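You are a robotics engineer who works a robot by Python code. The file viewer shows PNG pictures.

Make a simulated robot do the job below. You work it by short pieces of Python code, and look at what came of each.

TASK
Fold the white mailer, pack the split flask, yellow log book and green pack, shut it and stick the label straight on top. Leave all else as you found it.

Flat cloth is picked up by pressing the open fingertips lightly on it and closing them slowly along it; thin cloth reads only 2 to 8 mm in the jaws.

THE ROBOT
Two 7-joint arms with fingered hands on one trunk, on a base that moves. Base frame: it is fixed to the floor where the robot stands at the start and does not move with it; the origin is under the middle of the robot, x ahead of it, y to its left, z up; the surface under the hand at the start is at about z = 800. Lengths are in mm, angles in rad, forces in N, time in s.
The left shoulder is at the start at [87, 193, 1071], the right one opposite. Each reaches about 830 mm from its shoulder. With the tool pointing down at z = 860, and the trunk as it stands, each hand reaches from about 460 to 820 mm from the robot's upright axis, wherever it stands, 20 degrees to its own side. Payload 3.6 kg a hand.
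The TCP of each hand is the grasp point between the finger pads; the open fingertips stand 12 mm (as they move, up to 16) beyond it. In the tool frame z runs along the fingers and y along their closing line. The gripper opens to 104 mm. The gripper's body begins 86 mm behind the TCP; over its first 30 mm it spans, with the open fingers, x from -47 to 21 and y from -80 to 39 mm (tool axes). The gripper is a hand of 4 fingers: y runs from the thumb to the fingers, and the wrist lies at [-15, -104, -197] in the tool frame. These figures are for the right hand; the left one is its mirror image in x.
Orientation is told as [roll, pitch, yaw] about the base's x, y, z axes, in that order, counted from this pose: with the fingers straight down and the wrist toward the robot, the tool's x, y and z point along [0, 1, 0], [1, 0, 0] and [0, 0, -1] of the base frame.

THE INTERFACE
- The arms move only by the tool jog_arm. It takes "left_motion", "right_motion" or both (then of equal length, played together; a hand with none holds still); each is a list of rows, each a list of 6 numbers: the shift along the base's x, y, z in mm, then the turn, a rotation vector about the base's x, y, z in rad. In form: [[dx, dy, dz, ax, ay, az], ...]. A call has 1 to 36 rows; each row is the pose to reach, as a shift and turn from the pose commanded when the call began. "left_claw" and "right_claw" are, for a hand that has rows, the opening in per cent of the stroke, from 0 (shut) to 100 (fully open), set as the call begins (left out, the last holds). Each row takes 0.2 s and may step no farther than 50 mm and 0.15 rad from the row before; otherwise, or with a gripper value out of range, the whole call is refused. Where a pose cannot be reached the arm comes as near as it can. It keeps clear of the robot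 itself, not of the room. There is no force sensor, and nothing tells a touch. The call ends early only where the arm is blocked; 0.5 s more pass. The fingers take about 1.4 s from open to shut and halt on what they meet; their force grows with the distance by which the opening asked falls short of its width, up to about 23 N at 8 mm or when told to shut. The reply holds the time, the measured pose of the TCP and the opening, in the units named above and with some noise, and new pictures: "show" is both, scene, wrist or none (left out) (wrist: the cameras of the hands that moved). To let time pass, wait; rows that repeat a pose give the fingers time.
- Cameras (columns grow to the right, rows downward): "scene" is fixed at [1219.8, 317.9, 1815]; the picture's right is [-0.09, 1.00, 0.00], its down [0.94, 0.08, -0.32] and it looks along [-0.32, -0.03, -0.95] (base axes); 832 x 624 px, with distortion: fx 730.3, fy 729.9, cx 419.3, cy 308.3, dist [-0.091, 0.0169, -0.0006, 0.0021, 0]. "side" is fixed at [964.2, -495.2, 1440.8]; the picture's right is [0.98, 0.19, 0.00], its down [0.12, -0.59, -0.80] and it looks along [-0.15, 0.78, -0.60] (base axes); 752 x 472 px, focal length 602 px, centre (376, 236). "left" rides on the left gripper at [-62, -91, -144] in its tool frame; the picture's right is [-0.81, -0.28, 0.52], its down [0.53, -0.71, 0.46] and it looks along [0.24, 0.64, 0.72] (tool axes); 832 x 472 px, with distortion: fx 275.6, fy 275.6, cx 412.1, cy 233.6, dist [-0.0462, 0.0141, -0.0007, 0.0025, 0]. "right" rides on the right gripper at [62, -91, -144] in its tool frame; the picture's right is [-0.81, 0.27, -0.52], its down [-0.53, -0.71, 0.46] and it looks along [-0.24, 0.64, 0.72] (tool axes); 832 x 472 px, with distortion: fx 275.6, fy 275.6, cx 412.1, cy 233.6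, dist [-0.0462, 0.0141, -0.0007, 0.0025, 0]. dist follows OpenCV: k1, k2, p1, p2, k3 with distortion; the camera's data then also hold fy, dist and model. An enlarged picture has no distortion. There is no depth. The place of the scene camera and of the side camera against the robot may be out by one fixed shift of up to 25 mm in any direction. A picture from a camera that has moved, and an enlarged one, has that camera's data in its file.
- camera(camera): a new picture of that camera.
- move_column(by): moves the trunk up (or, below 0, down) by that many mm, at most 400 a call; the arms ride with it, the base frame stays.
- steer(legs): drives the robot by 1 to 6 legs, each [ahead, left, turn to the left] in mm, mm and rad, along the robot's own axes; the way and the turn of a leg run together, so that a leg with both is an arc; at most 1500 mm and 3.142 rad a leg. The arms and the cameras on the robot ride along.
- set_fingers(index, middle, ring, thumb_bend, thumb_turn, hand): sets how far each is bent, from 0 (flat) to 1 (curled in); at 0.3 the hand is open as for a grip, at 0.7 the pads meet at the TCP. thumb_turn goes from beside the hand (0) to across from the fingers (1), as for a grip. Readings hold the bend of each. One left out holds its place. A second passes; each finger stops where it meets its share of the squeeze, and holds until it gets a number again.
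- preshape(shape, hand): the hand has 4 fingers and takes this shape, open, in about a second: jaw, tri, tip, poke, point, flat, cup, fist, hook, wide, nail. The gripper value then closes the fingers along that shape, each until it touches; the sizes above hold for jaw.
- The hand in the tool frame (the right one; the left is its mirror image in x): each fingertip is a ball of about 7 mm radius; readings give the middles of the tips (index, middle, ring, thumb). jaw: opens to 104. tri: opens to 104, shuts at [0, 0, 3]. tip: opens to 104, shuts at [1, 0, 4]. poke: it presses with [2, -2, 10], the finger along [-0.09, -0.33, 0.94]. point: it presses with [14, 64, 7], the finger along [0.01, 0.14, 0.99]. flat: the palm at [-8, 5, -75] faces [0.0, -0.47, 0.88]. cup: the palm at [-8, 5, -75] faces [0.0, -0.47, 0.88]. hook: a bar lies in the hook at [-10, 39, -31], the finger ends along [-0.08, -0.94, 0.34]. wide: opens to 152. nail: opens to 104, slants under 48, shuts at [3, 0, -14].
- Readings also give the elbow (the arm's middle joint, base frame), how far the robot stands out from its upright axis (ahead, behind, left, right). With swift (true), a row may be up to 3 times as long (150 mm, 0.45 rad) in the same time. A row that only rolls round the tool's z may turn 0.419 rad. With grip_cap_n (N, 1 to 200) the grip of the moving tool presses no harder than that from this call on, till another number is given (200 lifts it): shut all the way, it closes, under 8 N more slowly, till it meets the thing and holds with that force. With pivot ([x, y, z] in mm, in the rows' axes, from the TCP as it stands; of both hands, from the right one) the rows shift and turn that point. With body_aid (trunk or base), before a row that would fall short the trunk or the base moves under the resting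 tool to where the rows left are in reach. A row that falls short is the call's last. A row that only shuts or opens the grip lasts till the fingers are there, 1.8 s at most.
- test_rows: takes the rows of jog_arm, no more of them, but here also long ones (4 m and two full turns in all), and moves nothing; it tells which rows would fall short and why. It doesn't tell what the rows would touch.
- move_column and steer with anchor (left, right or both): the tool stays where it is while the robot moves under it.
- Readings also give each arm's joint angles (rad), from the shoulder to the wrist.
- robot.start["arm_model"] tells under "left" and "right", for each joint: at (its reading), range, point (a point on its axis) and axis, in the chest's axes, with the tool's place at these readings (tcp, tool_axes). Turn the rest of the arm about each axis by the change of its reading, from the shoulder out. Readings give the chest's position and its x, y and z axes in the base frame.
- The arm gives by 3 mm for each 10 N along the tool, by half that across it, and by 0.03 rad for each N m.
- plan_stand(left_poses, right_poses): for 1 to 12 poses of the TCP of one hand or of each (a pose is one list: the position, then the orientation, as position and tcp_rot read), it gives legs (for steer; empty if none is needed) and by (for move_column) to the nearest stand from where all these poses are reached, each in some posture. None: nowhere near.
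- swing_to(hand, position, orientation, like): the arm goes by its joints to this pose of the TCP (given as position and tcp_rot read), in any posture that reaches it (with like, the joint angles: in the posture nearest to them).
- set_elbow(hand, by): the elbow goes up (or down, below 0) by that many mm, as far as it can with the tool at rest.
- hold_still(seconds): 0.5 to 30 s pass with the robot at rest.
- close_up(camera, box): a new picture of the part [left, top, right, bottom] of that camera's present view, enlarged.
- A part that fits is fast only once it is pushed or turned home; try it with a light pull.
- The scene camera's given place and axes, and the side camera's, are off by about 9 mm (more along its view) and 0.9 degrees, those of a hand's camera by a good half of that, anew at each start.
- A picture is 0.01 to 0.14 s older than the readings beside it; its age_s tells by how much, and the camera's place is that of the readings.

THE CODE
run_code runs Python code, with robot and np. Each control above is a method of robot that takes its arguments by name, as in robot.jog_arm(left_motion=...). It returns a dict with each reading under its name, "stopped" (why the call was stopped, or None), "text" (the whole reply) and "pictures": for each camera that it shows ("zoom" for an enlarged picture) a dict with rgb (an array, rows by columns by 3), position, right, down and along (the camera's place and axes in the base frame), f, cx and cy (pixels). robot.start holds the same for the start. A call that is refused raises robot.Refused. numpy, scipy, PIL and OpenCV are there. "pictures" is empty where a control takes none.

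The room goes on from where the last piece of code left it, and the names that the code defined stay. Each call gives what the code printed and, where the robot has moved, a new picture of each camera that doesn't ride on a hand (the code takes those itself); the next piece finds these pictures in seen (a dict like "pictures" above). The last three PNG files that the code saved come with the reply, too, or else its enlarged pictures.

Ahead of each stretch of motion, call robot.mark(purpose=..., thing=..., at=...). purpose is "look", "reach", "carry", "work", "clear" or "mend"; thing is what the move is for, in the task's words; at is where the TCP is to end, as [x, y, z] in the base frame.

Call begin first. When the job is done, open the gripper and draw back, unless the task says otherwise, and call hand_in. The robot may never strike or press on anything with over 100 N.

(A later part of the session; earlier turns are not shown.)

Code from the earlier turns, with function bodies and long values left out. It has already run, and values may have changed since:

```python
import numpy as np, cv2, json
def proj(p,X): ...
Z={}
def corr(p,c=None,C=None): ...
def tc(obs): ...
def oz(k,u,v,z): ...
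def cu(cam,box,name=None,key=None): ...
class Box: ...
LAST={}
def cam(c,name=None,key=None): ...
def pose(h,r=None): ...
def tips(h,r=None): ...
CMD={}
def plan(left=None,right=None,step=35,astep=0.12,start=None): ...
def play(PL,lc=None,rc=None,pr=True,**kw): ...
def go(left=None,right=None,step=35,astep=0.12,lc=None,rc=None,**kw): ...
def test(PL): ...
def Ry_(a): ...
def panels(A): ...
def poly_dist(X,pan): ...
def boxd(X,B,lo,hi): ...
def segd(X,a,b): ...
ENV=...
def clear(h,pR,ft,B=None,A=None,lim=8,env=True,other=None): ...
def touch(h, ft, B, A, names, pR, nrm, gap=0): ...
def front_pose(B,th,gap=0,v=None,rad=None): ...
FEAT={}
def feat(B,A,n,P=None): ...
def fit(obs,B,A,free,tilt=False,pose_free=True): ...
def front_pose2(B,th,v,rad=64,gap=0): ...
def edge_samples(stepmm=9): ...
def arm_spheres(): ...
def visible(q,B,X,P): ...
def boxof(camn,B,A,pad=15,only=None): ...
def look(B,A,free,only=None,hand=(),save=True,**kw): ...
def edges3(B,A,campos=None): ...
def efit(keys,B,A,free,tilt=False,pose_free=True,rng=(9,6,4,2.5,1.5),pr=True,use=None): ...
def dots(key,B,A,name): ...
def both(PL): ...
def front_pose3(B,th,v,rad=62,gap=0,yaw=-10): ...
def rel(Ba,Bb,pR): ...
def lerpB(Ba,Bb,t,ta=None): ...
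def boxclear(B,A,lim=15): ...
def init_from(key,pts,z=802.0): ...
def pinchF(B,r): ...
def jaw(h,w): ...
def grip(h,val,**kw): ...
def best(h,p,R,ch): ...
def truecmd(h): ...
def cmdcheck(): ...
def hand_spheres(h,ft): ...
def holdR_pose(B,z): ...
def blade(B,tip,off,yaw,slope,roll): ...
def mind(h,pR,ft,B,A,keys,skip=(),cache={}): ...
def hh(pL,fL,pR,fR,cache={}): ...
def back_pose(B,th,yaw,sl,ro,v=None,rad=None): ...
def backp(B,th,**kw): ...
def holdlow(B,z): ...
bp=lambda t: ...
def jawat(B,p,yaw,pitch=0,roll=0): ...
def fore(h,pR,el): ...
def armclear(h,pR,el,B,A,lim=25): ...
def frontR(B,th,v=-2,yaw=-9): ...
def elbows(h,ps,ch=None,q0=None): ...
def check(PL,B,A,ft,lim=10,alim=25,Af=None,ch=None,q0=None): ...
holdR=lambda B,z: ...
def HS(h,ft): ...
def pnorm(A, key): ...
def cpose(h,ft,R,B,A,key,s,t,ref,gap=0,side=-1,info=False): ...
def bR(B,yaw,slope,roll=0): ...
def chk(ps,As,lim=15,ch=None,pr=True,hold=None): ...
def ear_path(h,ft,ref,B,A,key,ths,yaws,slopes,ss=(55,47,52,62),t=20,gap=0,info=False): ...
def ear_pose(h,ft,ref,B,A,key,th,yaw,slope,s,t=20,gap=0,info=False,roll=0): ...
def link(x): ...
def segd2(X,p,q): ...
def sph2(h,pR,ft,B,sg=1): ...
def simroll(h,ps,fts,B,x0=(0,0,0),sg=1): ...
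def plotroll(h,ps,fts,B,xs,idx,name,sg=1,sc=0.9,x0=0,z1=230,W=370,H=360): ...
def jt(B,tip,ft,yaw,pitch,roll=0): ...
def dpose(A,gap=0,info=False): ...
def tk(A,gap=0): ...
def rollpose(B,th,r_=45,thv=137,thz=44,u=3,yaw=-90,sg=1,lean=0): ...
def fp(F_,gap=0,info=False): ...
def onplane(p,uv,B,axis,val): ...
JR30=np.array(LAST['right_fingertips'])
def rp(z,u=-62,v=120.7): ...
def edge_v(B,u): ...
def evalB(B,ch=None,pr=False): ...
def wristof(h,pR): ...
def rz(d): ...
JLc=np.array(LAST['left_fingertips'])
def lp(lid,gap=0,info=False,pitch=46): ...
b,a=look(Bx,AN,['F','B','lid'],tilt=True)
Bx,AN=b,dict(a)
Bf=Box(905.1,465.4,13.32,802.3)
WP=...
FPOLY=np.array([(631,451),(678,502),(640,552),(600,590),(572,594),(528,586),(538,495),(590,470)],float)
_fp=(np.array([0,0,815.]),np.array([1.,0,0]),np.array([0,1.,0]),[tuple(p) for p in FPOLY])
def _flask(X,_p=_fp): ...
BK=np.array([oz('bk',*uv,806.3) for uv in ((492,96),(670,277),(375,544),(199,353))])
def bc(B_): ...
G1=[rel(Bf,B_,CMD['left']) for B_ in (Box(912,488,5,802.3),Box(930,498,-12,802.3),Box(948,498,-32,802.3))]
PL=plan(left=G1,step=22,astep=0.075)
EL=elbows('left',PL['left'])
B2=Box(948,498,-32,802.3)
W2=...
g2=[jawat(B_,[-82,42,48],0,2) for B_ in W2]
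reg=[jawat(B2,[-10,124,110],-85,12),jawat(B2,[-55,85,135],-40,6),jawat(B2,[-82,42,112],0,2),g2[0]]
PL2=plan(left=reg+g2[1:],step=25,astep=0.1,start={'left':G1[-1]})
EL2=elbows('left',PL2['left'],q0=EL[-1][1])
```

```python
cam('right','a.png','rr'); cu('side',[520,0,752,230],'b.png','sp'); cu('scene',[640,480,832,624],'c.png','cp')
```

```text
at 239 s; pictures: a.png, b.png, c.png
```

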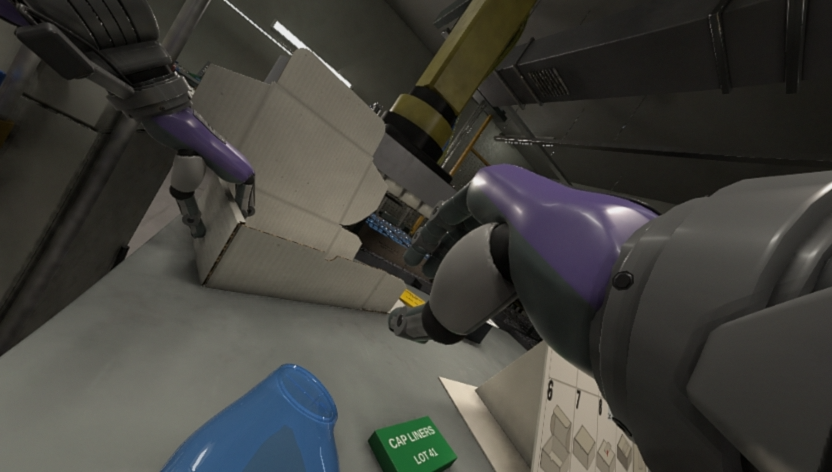

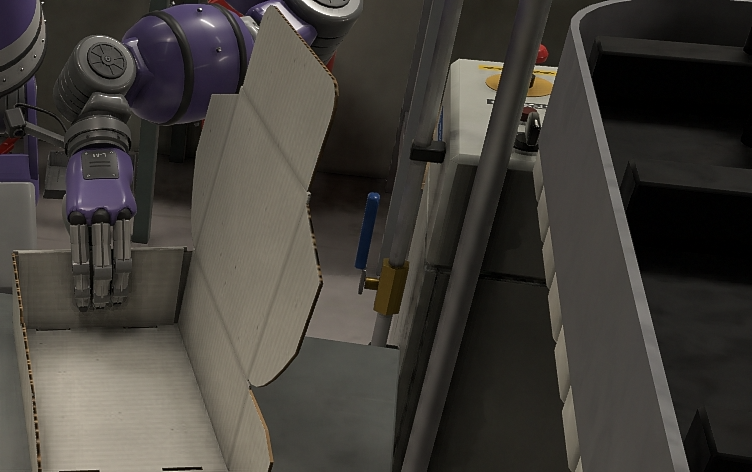

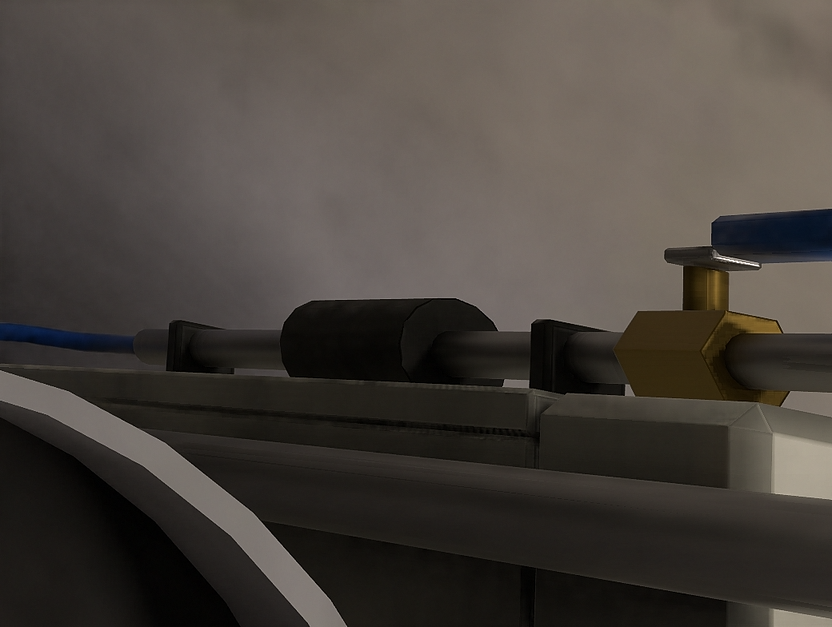

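```python
V,e=tc([('sp',395,264),('cp',752,362)]); print('valve top',V,e)
print('handle pivot',tc([('sp',362,284),('cp',703,257)]))
print('valve bottom',tc([('sp',387,311),('cp',643,357)]))
q=corr(Z['sp']); 
for uv in ((428,150),(447,5),(432,5)):
    d=q['along']+(uv[0]-q['cx'])/q['f']*q['right']+(uv[1]-q['cy'])/q['f']*q['down']; print(uv,q['position']+d*(V[1]-q['position'][1])/d[1])
cu('right',[0,0,260,200],'a.png','rr2')
```

```text
valve top [1196.1  888.1  747.4] [0.969285265435449, 0.9692852654354117]
handle pivot (array([1163.1,  889.9,  717.5]), [0.09168049213600113, 0.09168049213603478])
valve bottom (array([1196.9,  880.1,  689.8]), [0.37848907513401014, 0.3784890751341015])
(428, 150) [1203.4  888.1  887. ]
(447, 5) [1190.3  888.1 1040.9]
(432, 5) [1175.6  888.1 1040.2]
at 239 s; pictures: a.png
```

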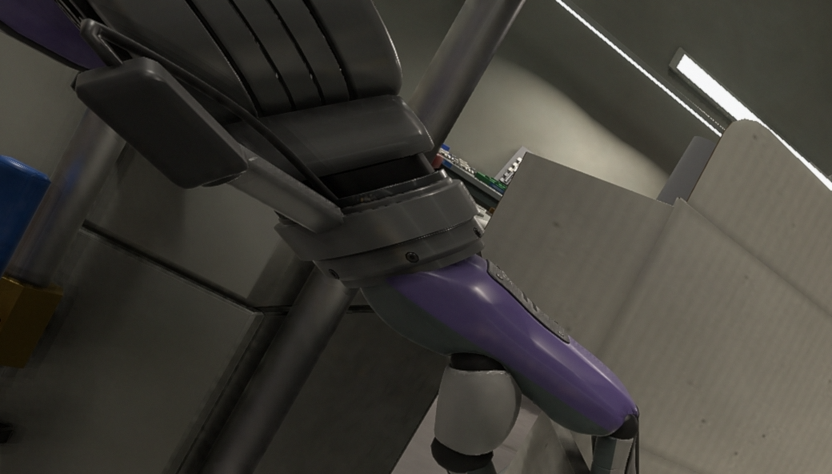

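```python
ENV['pipes']=lambda X:np.minimum.reduce([segd(X,[1247,775,0],[1247,775,2000])-22,boxd(X,Box(1212,792,-6,0),[0,0,0],[400,600,1000]),segd(X,[1194,885,0],[1194,885,1500])-15,segd(X,[1155,888,715],[1155,888,830])-15])
B2=Box(936,497,-22,802.3)
G1=[rel(Bf,B_,CMD['left']) for B_ in (Box(912,488,5,802.3),Box(926,497,-10,802.3),B2)]
PL=plan(left=G1,step=16,astep=0.065); EL=elbows('left',PL['left']); print(armclear('left',PL['left'][-1],EL[-1][0],Box(0,0,0,0),AN,90),boxclear(B2,AN,40))
robot.mark(purpose='carry',thing='white mailer: turn its open end toward me',at=[float(v) for v in G1[-1][0]])
r=play(PL,lc=0,grip_cap_n=200)
b,a=look(B2,AN,['F','B','lid'],tilt=True)
```

```text
ARM pipes 42 
t 242.3 rows 10
  left [974.3 617.6 835.2] err [ 0.6  0.5 -0.1] [ 0.4 -0.3  0.2] w 7.6 bend [0.67, 0.7, 0.7, 0.68, 1.0] q [1.78, 1.29, -1.74, 1.79, 1.51, -0.19, -0.19] el [1118.1, 1012.9, 1117.4]
box [930.8 501.5 801.6] -20.66 tilt [-2.1  4.4] {'F': 91.4, 'eFL': 90, 'B': 87.7, 'eBL': 90, 'eBR': -3.0, 'eFR': -1.1, 'lid': -2.6, 'dL': 1.6, 'dR': 0.3, 'tuck': 0, 'oL': 90, 'iL': 180, 'bL': 76} cost 77 n 694
at 242 s; pictures: scene, side, a.png, b.png
```

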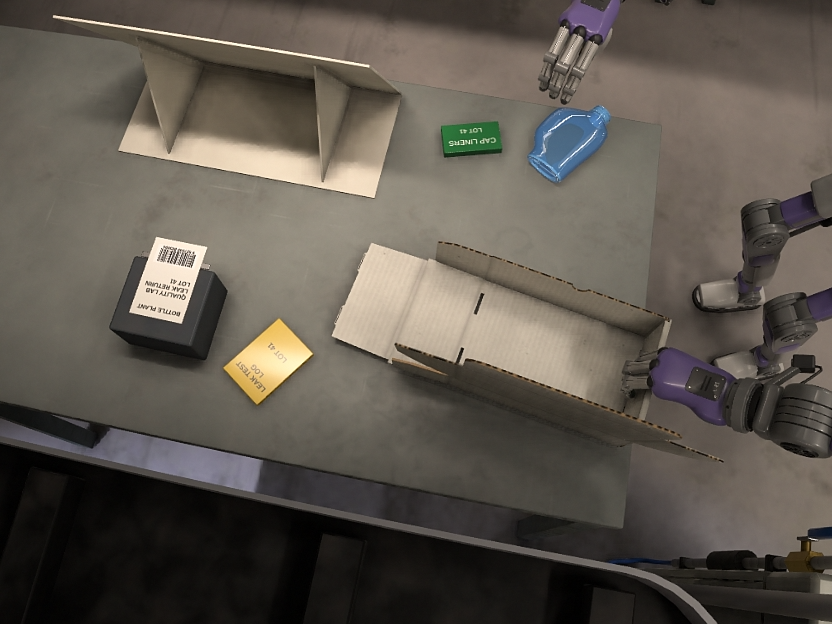

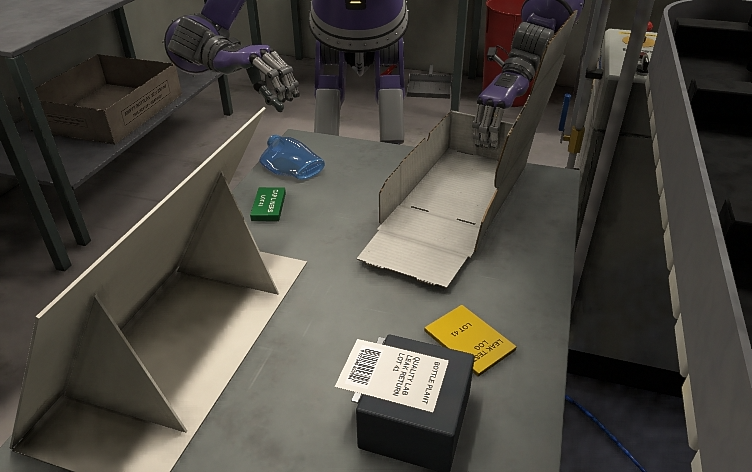

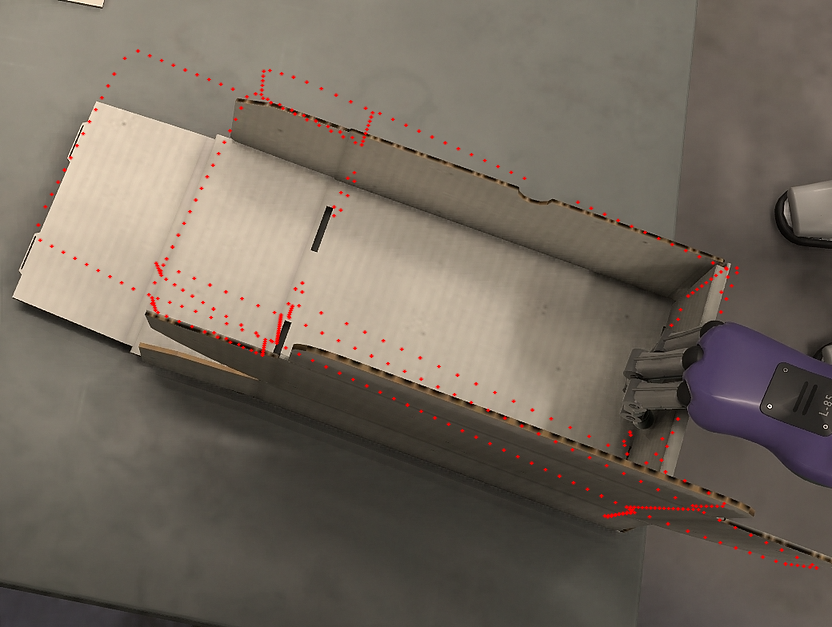

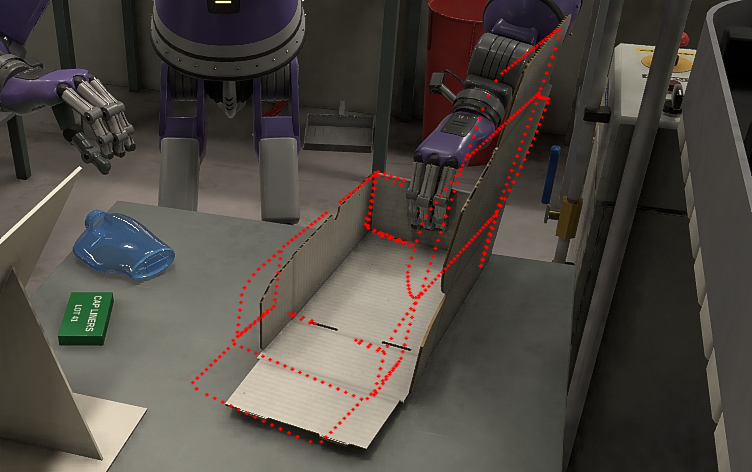

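```python
print(FEAT.keys())
obs={'A':{('iR',81,-75.5):(97,101),('iR',81,75.5):(13,297),('eFR',77,65):(235,99),('F',83,122.5):(727,262),('base',-43,-119):(323,229)},'B':{('iR',81,-75.5):(226,404),('iR',81,75.5):(367,446),('F',83,122.5):(373,173),('base',-43,-119):(325,327),('base',43,-119):(396,346)}}
b,a=fit(obs,Box(945,495,-17,806),AN,[],tilt=True)
b,a=efit(['A','B'],b,AN,['F','B','lid','oR','iR'],tilt=True); dots('A',b,a,'a.png'); dots('B',b,a,'b.png'); print(b.b(pose('left')[0]),b.b(tips('left')))
```

```text
dict_keys(['inLf', 'inLb', 'owLf', 'owLb', 'slLf', 'slLb', 'eLf1', 'eLf2', 'eLf0', 'fwL', 'fcL', 'eLb1', 'eLb2', 'eLb0', 'bwL', 'bcL', 'dL1', 'dL2', 'lidL', 'lid0L', 'tkL', 'inRf', 'inRb', 'owRf', 'owRb', 'slRf', 'slRb', 'eRf1', 'eRf2', 'eRf0', 'fwR', 'fcR', 'eRb1', 'eRb2', 'eRb0', 'bwR', 'bcR', 'dR1', 'dR2', 'lidR', 'lid0R', 'tkR', 'notchL', 'notchR'])
box [949.9 495.7 806.5] -15.58 tilt [-2.  -0.1] {'F': 88.2, 'eFL': 90, 'B': 84.1, 'eBL': 90, 'eBR': -3.0, 'eFR': -1.1, 'lid': -3.3, 'dL': 1.6, 'dR': 0.3, 'tuck': 0, 'oL': 90, 'iL': 180, 'bL': 76}
rms 1.0 []
box [949.2 494.6 806.9] -15.71 tilt [-1.7  0.6] {'F': 85.5, 'eFL': 90, 'B': 85.4, 'eBL': 90, 'eBR': -3.0, 'eFR': -1.1, 'lid': -2.7, 'dL': 1.6, 'dR': 0.3, 'tuck': 0, 'oL': 90, 'iL': 180, 'bL': 76, 'oR': -2.3, 'iR': 5.8} cost 81 n 732
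[ -9.5 124.3  31.9] [[-17.  114.2  30.8]
 [ -0.6 113.8  32.2]
 [ 15.  111.7  36.3]
 [ -9.4 132.1  27.4]]
at 242 s; pictures: a.png, b.png
```

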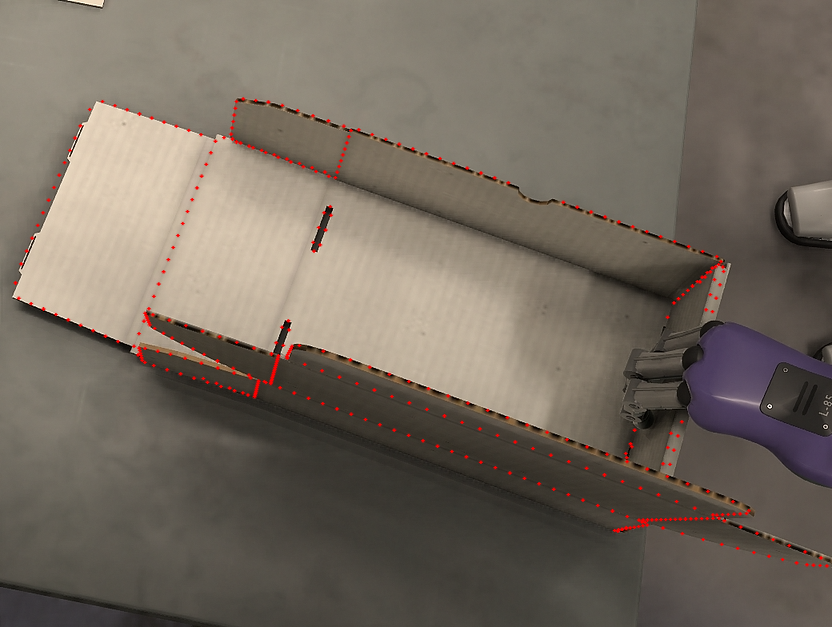

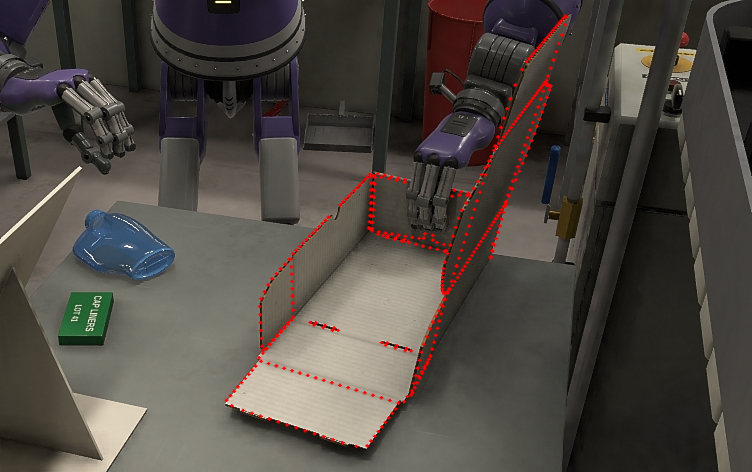

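```python
B2=Box(949.2,494.6,b.hd,802.3); AN=dict(a,oR=0,iR=0)
robot.mark(purpose='clear',thing='white mailer: let go of the rolled left wall',at=[float(v) for v in CMD['left'][0]+[0,0,8]])
pO=jawat(B2,[-9.5,124,42],-90,8)
r=go(left=[pO],step=3,astep=0.05,lc=42); print(r['left_fingertips'])
b,a=look(B2,AN,['F','B','lid','oL','iL'],hand=('left',),save=False); dots('A',b,a,'a.png'); cu('side',[440,105,530,175],'b.png'); cu('scene',[600,310,690,450],'c.png')
```

```text
t 243.8 rows 5
  left [972.5 617.2 846. ] err [-1.1  0.7  1.7] [ 0.1 -0.1  0.4] w 43.7 bend [0.53, 0.54, 0.53, 0.53, 1.0] q [1.81, 1.25, -1.66, 1.84, 1.13, -0.5, 0.36] el [1115.0, 994.3, 1118.0]
[[-6.1, 28.8, 4.6], [11.3, 28.9, 3.6], [27.3, 28.9, 0.6], [0.0, -29.8, 2.7]]
box [948.4 495.8 802.3] -15.71 tilt [0. 0.] {'F': 85.6, 'eFL': 90, 'B': 85.2, 'eBL': 90, 'eBR': -3.0, 'eFR': -1.1, 'lid': -2.1, 'dL': 1.6, 'dR': 0.3, 'tuck': 0, 'oL': 90.9, 'iL': 179.7, 'bL': 76, 'oR': 0, 'iR': 0} cost 103 n 937
at 244 s; pictures: scene, side, a.png, b.png, c.png
```

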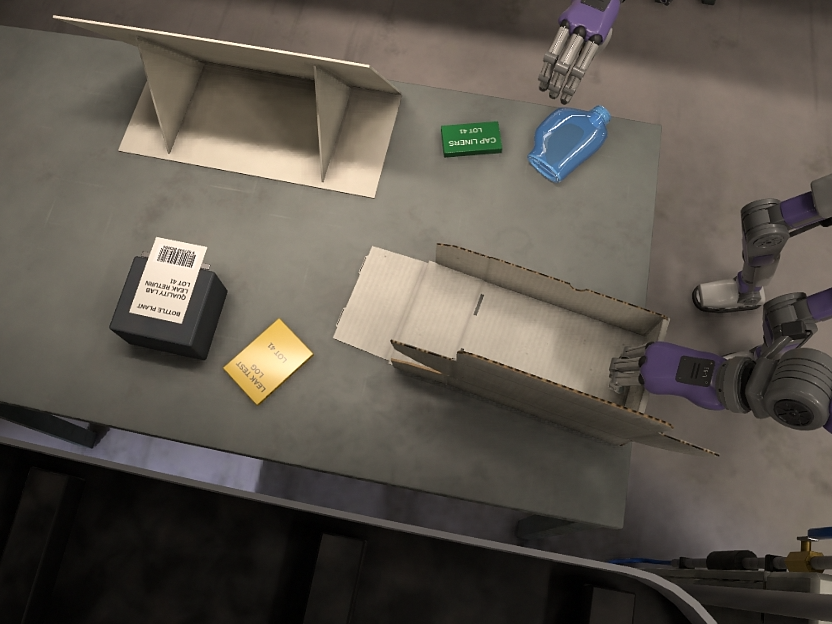

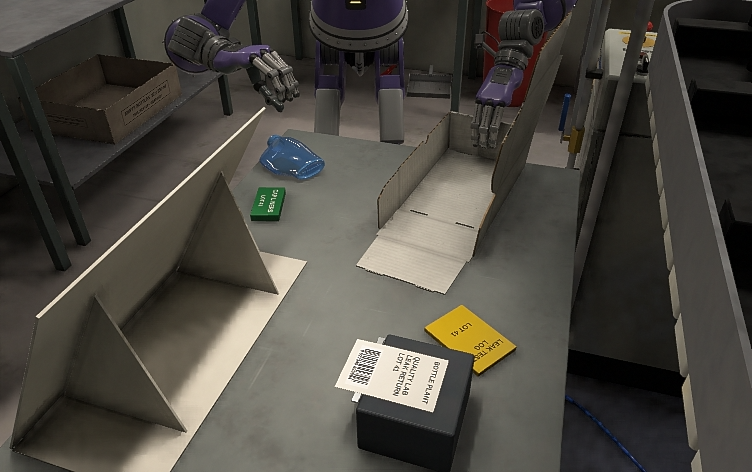

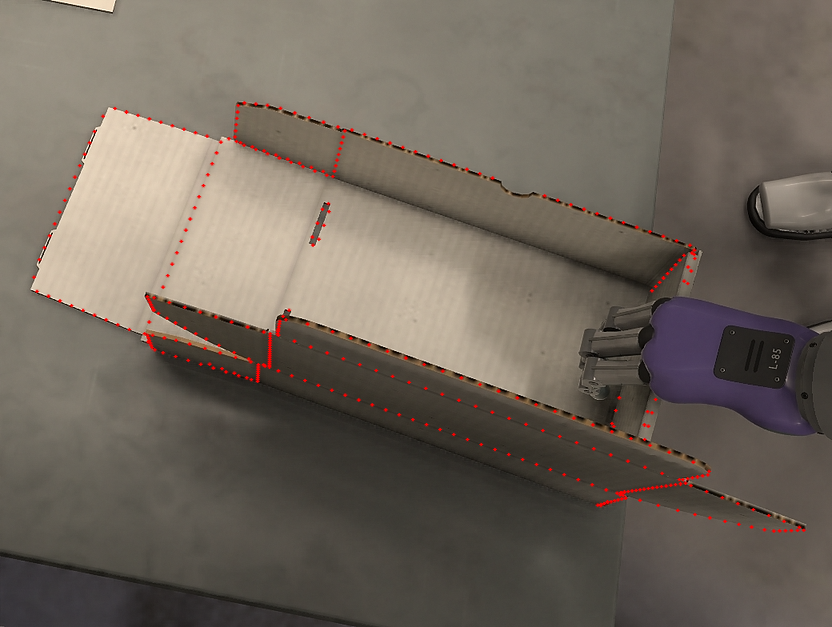

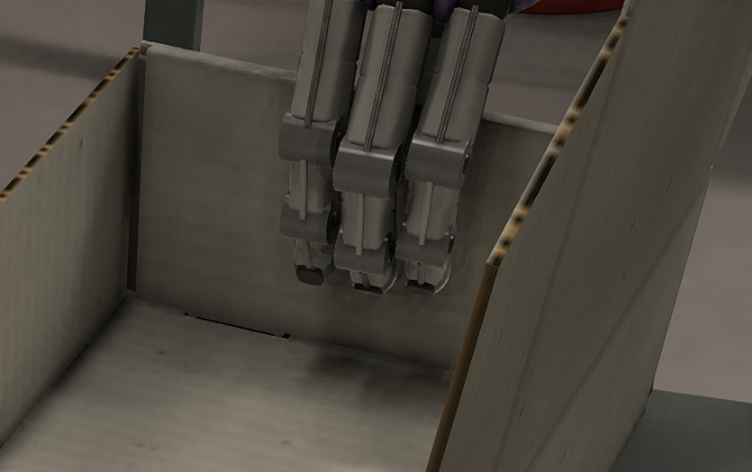

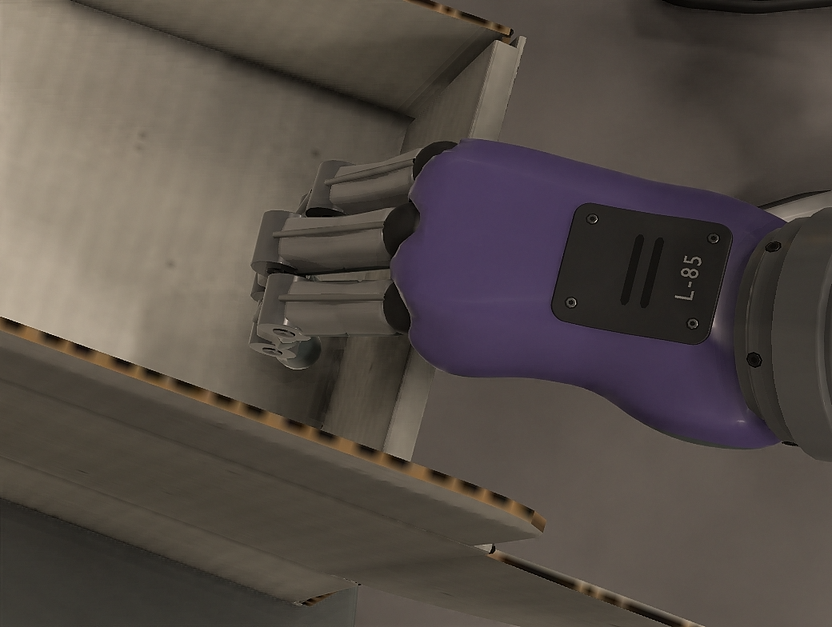

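```python
Bx,AN=b,dict(a,oL=90,iL=180)
J42=np.array(LAST['left_fingertips'])
reg=[jawat(Bx,[-10,123,100],-86,6),jawat(Bx,[-35,100,122],-58,5),jawat(Bx,[-75,55,118],-12,3),jawat(Bx,[-85,42,95],0,2),jawat(Bx,[-84.5,42,48],0,2)]
PL=plan(left=reg,step=25,astep=0.14); EL=check(PL,Bx,AN,{'left':J42,'right':JR30},lim=9,alim=35); r_=test(PL); print(len(PL['left']),EL['left'][-1])
if 'every row' in r_['text']:
    robot.mark(purpose='reach',thing='white mailer: front wall',at=[float(v) for v in reg[-1][0]])
    r=play(PL); r=grip('left',0)
    b,a=look(Bx,AN,['F','B','lid'],tilt=True); print(b.b(tips('left')))
```

```text
every row is in reach
left fingertips at the last pose, as now bent (base frame): [[905.0, 546.0, 847.0], [909.0, 562.0, 848.0], [914.0, 578.0, 852.0], [850.0, 568.0, 848.0]]
15 (array([ 974.7,  804.9, 1102.7]), array([ 1.9,  0.5, -1.7,  1.5,  0.9, -1.8,  2.2]), np.float64(0.0017351384109249072))
t 247.3 rows 15
  left [877.9 559.4 847.7] err [-0.5  0.3 -2.6] [0.3 0.  0.1] w 44.1 bend [0.53, 0.54, 0.53, 0.51, 1.0] q [1.87, 0.47, -1.62, 1.5, 0.83, -1.8, 2.15] el [972.3, 808.6, 1094.2]
t 249.6 rows 1
  left [878.7 560.4 850.1] err [ 0.3  1.3 -0.2] [ 0.3  0.1 -0.1] w 0.1 bend [0.7, 0.71, 0.71, 0.69, 1.0] q [1.87, 0.47, -1.62, 1.5, 0.83, -1.8, 2.15] el [974.0, 806.9, 1092.3]
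box [943.9 497.5 802.3] -14.85 tilt [ 0.  -0.2] {'F': 86.0, 'eFL': 90, 'B': 84.8, 'eBL': 90, 'eBR': -3.0, 'eFR': -1.1, 'lid': -2.1, 'dL': 1.6, 'dR': 0.3, 'tuck': 0, 'oL': 90, 'iL': 180, 'bL': 76, 'oR': 0, 'iR': 0} cost 87 n 718
[[-76.9  35.8  43.6]
 [-76.8  55.3  43.7]
 [-77.   71.9  47.9]
 [-89.   43.6  44.8]]
at 250 s; pictures: scene, side, a.png, b.png
```

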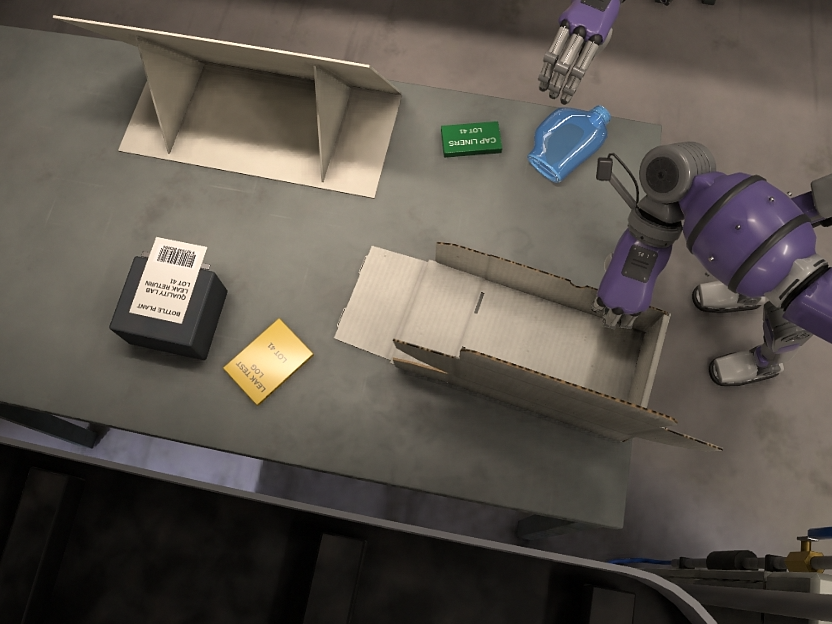

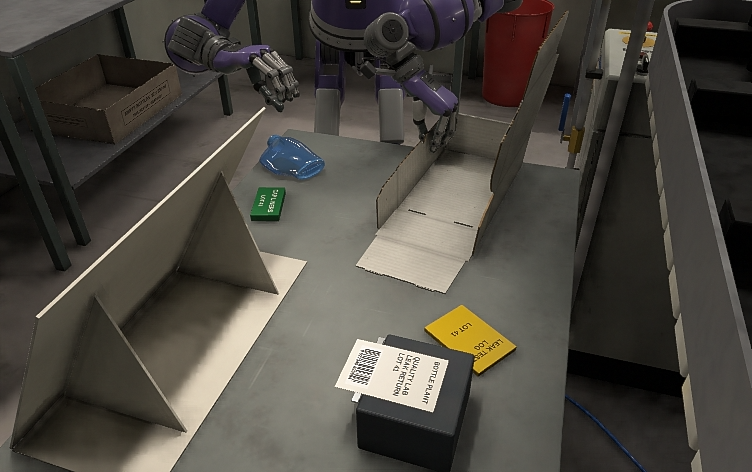

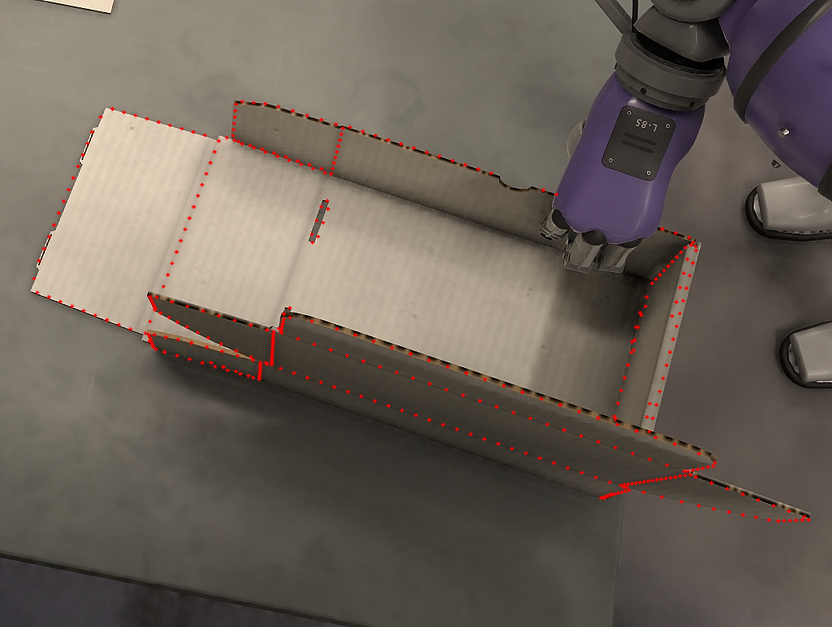

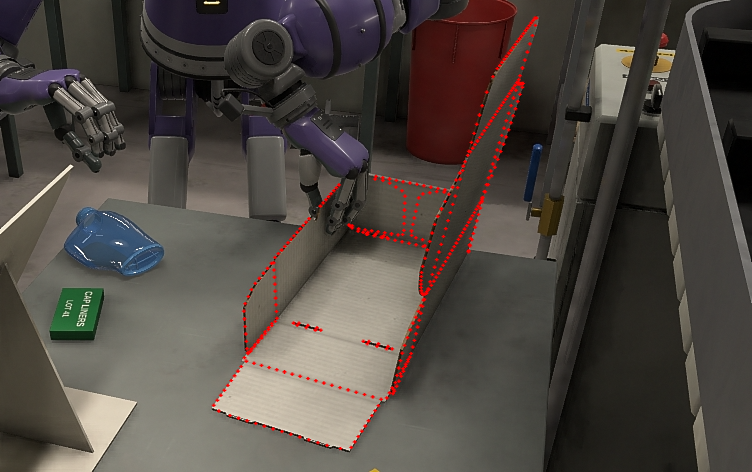

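```python
Bx,AN=Box(b.o[0],b.o[1],b.hd,802.3),dict(a); G0=(Bx,CMD['left'])
W2=[Box(950,497,-35,802.3),Box(960,492,-55,802.3),Box(968,486,-67,802.3)]
print([boxclear(B_,AN,40) for B_ in W2])
G=[rel(G0[0],B_,G0[1]) for B_ in W2]
robot.mark(purpose='carry',thing='white mailer: turn its open end toward me',at=[float(v) for v in G[-1][0]])
r=go(left=G,step=18,astep=0.08)
b,a=look(Box(968,486,-65.5,802.3),AN,['F','B','lid'],tilt=True,rng=(16,10,6,4,2.5,1.5)); print(b.b(tips('left')))
```

```text
['', '', 'flask:iR 35; hood:dL 33']
t 252.5 rows 12
  left [978.5 577.3 850. ] err [ 2.1  1.8 -0.3] [-0.1  0.  -0.3] w 0.1 bend [0.7, 0.71, 0.73, 0.69, 1.0] q [1.92, 1.01, -1.72, 1.79, 0.75, -1.02, 1.28] el [1090.9, 928.0, 1120.4]
box [982.4 479.5 803.1] -63.74 tilt [-0.1 -1.4] {'F': 71.8, 'eFL': 90, 'B': 94.5, 'eBL': 90, 'eBR': -3.0, 'eFR': -1.1, 'lid': -16.2, 'dL': 1.6, 'dR': 0.3, 'tuck': 0, 'oL': 90, 'iL': 180, 'bL': 76, 'oR': 0, 'iR': 0} cost 53 n 654
[[-85.4  33.9  45.5]
 [-87.5  48.7  44.5]
 [-89.8  67.   51.5]
 [-98.3  38.1  46.9]]
at 252 s; pictures: scene, side, a.png, b.png
```

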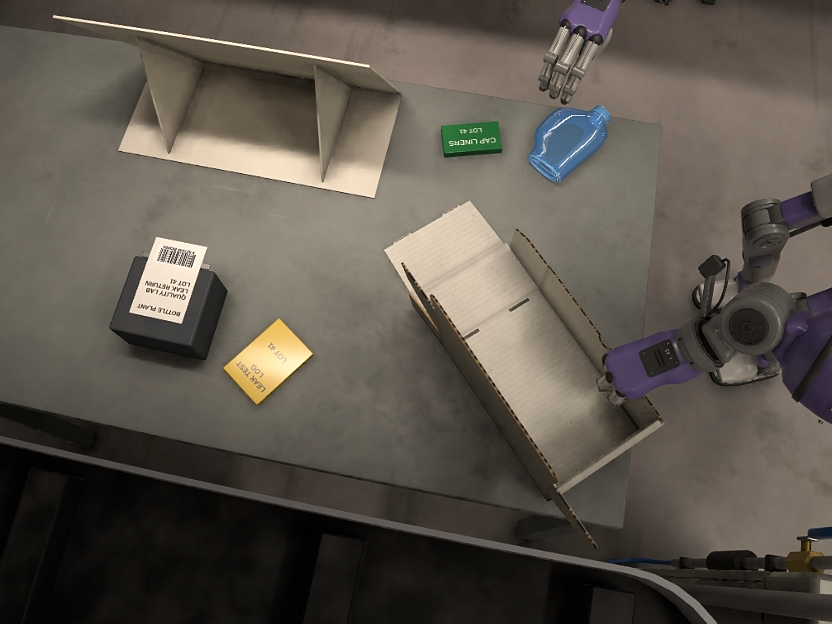

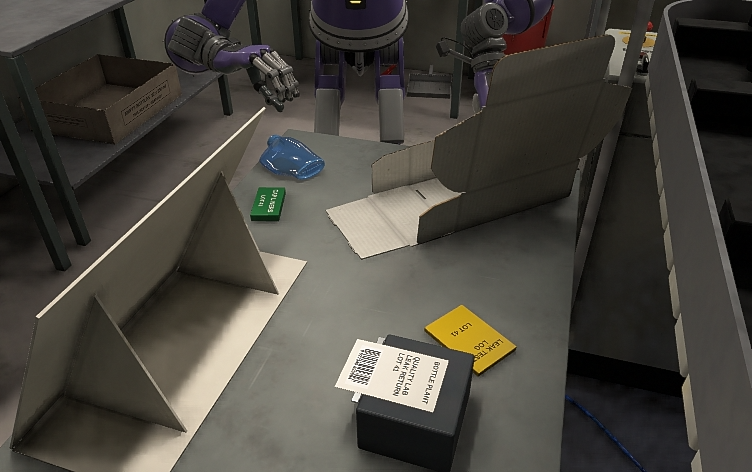

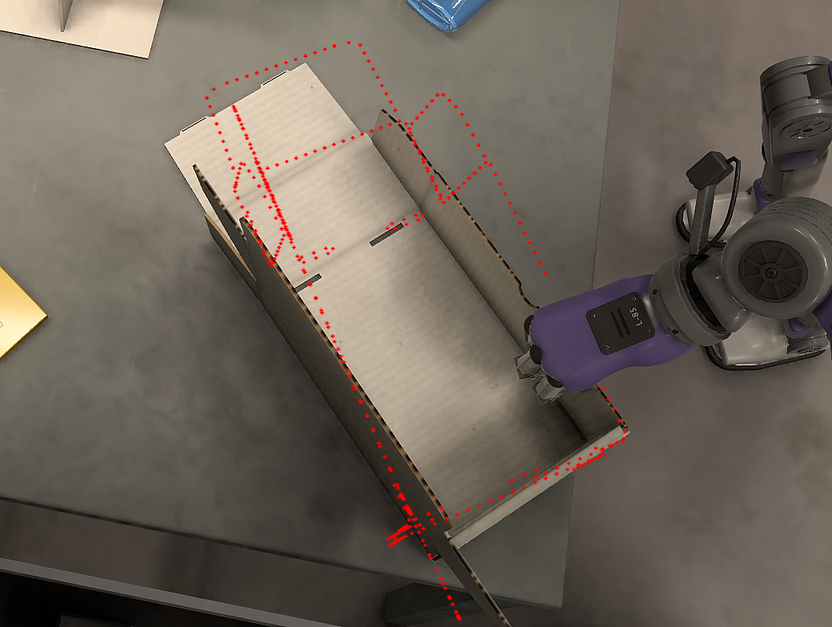

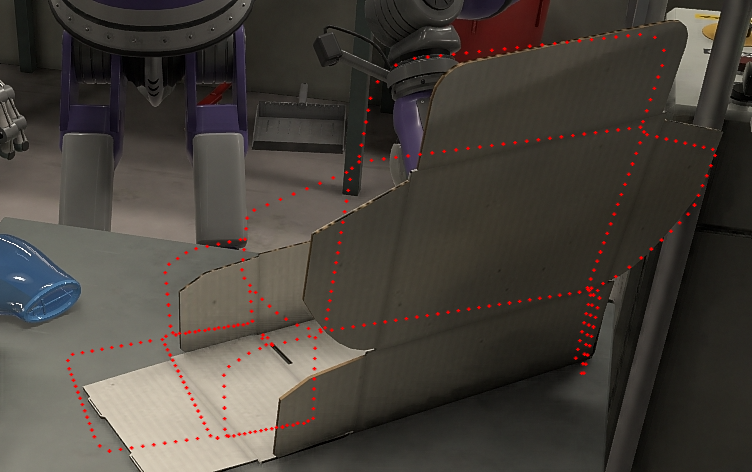

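```python
obs={'A':{('iR',81,-75.5):(306,64),('iR',81,75.5):(165,145),('base',-43,-119):(386,235),('F',83,122.5):(626,427),('eFR',77,65):(383,110)},'B':{('iR',81,-75.5):(83,386),('eFR',77,65):(179,291)}}
b,a=fit(obs,Box(985,480,-55,802.3),AN,[])
b,a=efit(['A','B'],b,AN,['F','B','lid'],tilt=True); dots('A',b,a,'a.png'); dots('B',b,a,'b.png'); print(b.b(pose('left')[0]),b.b(tips('left')),LAST['left_fingertips'],boxclear(b,a,60))
```

```text
box [993.1 485.7 802.3] -53.3 tilt [0. 0.] {'F': 86.0, 'eFL': 90, 'B': 84.8, 'eBL': 90, 'eBR': -3.0, 'eFR': -1.1, 'lid': -2.1, 'dL': 1.6, 'dR': 0.3, 'tuck': 0, 'oL': 90, 'iL': 180, 'bL': 76, 'oR': 0, 'iR': 0}
rms 1.2 []
box [992.7 487.4 803.5] -53.08 tilt [0.4 0.9] {'F': 86.9, 'eFL': 90, 'B': 85.7, 'eBL': 90, 'eBR': -3.0, 'eFR': -1.1, 'lid': -1.4, 'dL': 1.6, 'dR': 0.3, 'tuck': 0, 'oL': 90, 'iL': 180, 'bL': 76, 'oR': 0, 'iR': 0} cost 72 n 644
[-81.1  42.9  45. ] [[-79.2  36.7  41.5]
 [-78.5  51.6  40.4]
 [-77.6  70.2  47.2]
 [-91.1  43.2  42.4]] [[-5.5, 3.3, 3.7], [9.1, 0.0, 4.6], [27.2, -3.6, -2.5], [-2.3, -9.9, 2.1]] hood:dL 17
at 252 s; pictures: a.png, b.png
```

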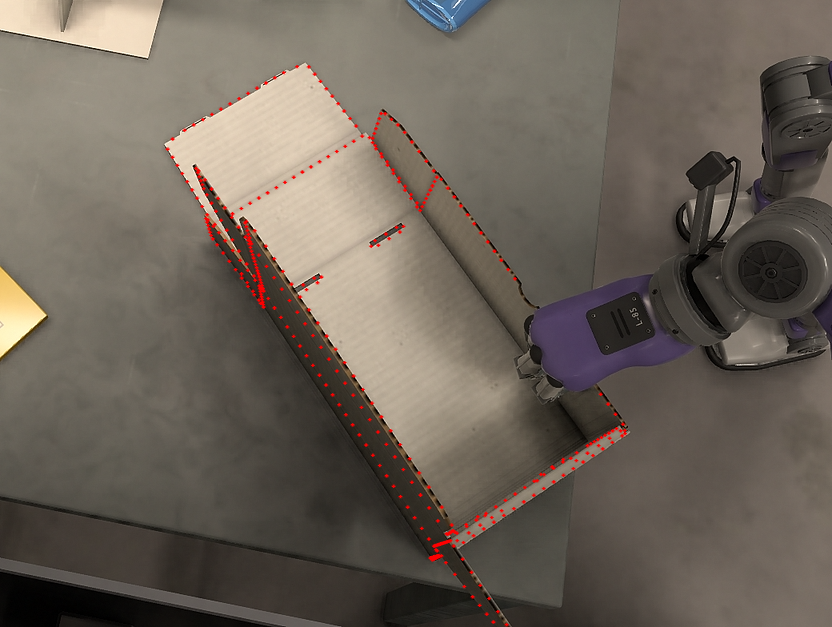

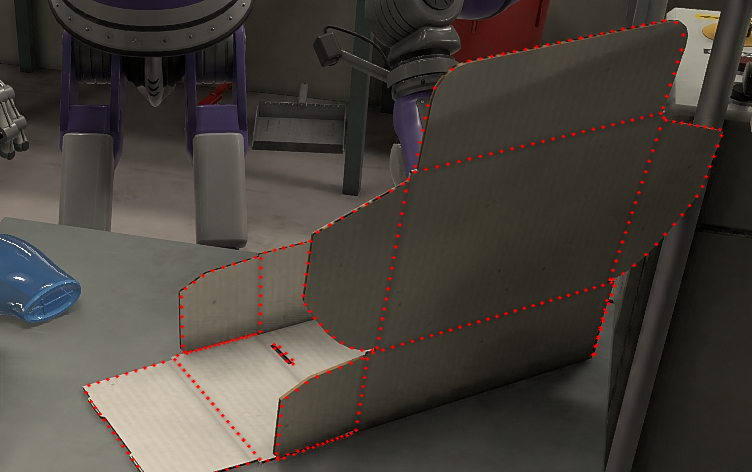

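```python
Bx,AN=Box(b.o[0],b.o[1],b.hd,802.3),dict(a)
pb_=np.array([-81.1,42.9,0])
def boxat(px,py,hd):
    c=np.array([px,py,0])-rz(hd)@pb_; return Box(c[0],c[1],hd,802.3)
X0=edges3(Box(0,0,0,802.3),AN)[0].copy()
def bc2(B_):
    X=X0@rz(B_.hd).T+[B_.o[0],B_.o[1],0]; return ENV['flask'](X).min(),ENV['hood'](X).min()
for hd in (-53,-62,-70,-76,-82,-88,-95,-102,-110,-120):
    o=[]
    for py in (575,595):
        o.append((py,[(px,)+tuple(np.round(bc2(boxat(px,py,hd))).astype(int).tolist()) for px in range(970,1101,10) if min(bc2(boxat(px,py,hd)))>8]))
    print(hd); [print('   ',t) for t in o]
```

```text
-53
    (575, [(970, 111, 26), (980, 118, 16)])
    (595, [(970, 97, 29), (980, 104, 19), (990, 112, 9)])
-62
    (575, [(970, 59, 34), (980, 67, 24), (990, 74, 14)])
    (595, [(970, 46, 36), (980, 53, 26), (990, 61, 16)])
-70
    (575, [(970, 16, 45), (980, 24, 35), (990, 31, 25), (1000, 38, 15)])
    (595, [(980, 10, 37), (990, 17, 28), (1000, 25, 18)])
-76
    (575, [(1010, 15, 17)])
    (595, [(1020, 15, 9)])
-82
    (575, [(1030, 17, 10)])
    (595, [(1020, 9, 22), (1030, 19, 12)])
-88
    (575, [(1030, 12, 26), (1040, 22, 16)])
    (595, [(1030, 13, 28), (1040, 23, 18)])
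-95
    (575, [(1040, 12, 36), (1050, 22, 26), (1060, 32, 16)])
    (595, [(1040, 10, 38), (1050, 20, 28), (1060, 30, 18), (1070, 40, 8)])
-102
    (575, [(1060, 18, 39), (1070, 28, 29), (1080, 38, 19), (1090, 48, 9)])
    (595, [(1050, 15, 51), (1060, 24, 41), (1070, 33, 31), (1080, 42, 21), (1090, 51, 11)])
-110
    (575, [(1030, 11, 96), (1040, 19, 86), (1050, 27, 77), (1060, 35, 67), (1070, 43, 57), (1080, 51, 47), (1090, 59, 37), (1100, 67, 27)])
    (595, [(1010, 8, 118), (1020, 15, 108), (1030, 23, 99), (1040, 31, 89), (1050, 39, 79), (1060, 47, 69), (1070, 55, 59), (1080, 63, 49), (1090, 71, 39), (1100, 79, 29)])
-120
    (575, [(970, 15, 194), (980, 20, 184), (990, 27, 174), (1000, 34, 164), (1010, 41, 154), (1020, 48, 144), (1030, 54, 134), (1040, 61, 124), (1050, 68, 114), (1060, 75, 104), (1070, 82, 94), (1080, 90, 84), (1090, 98, 74), (1100, 106, 64)])
    (595, [(970, 32, 196), (980, 37, 186), (990, 43, 176), (1000, 48, 166), (1010, 55, 156), (1020, 62, 146), (1030, 69, 136), (1040, 76, 126), (1050, 83, 116), (1060, 90, 106), (1070, 96, 96), (1080, 103, 86), (1090, 111, 77), (1100, 118, 67)])
at 252 s; pictures: none, as the robot has not moved
```

```python
def handto(px,py,dyaw,base=None):
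    base=base or CMD['left']; return (np.array([px,py,base[0][2]]),rz(dyaw)@base[1])
def look2(B,A,free,dh=(-8,-4,0,4,8),**kw):
    cu('scene',boxof('scene',B,A,pad=35),key='A'); cu('side',boxof('side',B,A,pad=30),key='B'); p=pose('left')[0]; best_=None
    for d in dh:
        B0_=boxat(p[0],p[1],B.hd+d); X=None
        sc=score(B0_,A)
        if best_ is None or sc>best_[0]: best_=(sc,B0_)
    b,a=efit(['A','B'],best_[1],A,free,**kw); dots('A',b,a,'a.png'); dots('B',b,a,'b.png'); return b,a
from scipy.ndimage import gaussian_filter, map_coordinates
def score(B,A):
    t=0
    for k in('A','B'):
        q=corr(Z[k])
        if 'gm' not in Z[k]:
            g=gaussian_filter(Z[k]['rgb'].astype(float).mean(2),1.2); Z[k]['gm']=gaussian_filter(np.minimum(np.hypot(*np.gradient(g)),6),4)
        X,D,P=edges3(B,A,q['position']); v=visible(q,B,X,P); uv=proj(q,X[v]); t+=map_coordinates(Z[k]['gm'],[uv[:,1],uv[:,0]],order=1).mean()
    return t
r=go(left=[handto(980,577,-8),handto(994,578,-17)],step=10,astep=0.07)
b,a=look2(boxat(994,578,-71),AN,['F','B','lid'],dh=np.arange(-10,11,1.),tilt=True); print(b.b(pose('left')[0]),LAST['left_fingertips'],boxclear(b,a,60))
```

```text
t 253.9 rows 5
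  left [992.6 579.9 851.4] err [-1.4  1.9  1.1] [ 0.2 -0.1  0.1] w 0.1 bend [0.69, 0.72, 0.73, 0.69, 1.0] q [1.96, 1.09, -1.78, 1.73, 0.95, -0.75, 0.86] el [1098.4, 947.5, 1126.5]
box [984.  490.6 803.6] -69.26 tilt [0.3 1.1] {'F': 87.1, 'eFL': 90, 'B': 88.6, 'eBL': 90, 'eBR': -3.0, 'eFR': -1.1, 'lid': -5.5, 'dL': 1.6, 'dR': 0.3, 'tuck': 0, 'oL': 90, 'iL': 180, 'bL': 76, 'oR': 0, 'iR': 0} cost 81 n 658
[-81.3  39.9  46.1] [[-5.5, 3.3, 3.7], [10.1, 0.2, 3.8], [26.0, -4.4, -1.4], [-2.3, -9.9, 2.1]] flask:iR 34; hood:dL 19
at 254 s; pictures: scene, side, a.png, b.png
```

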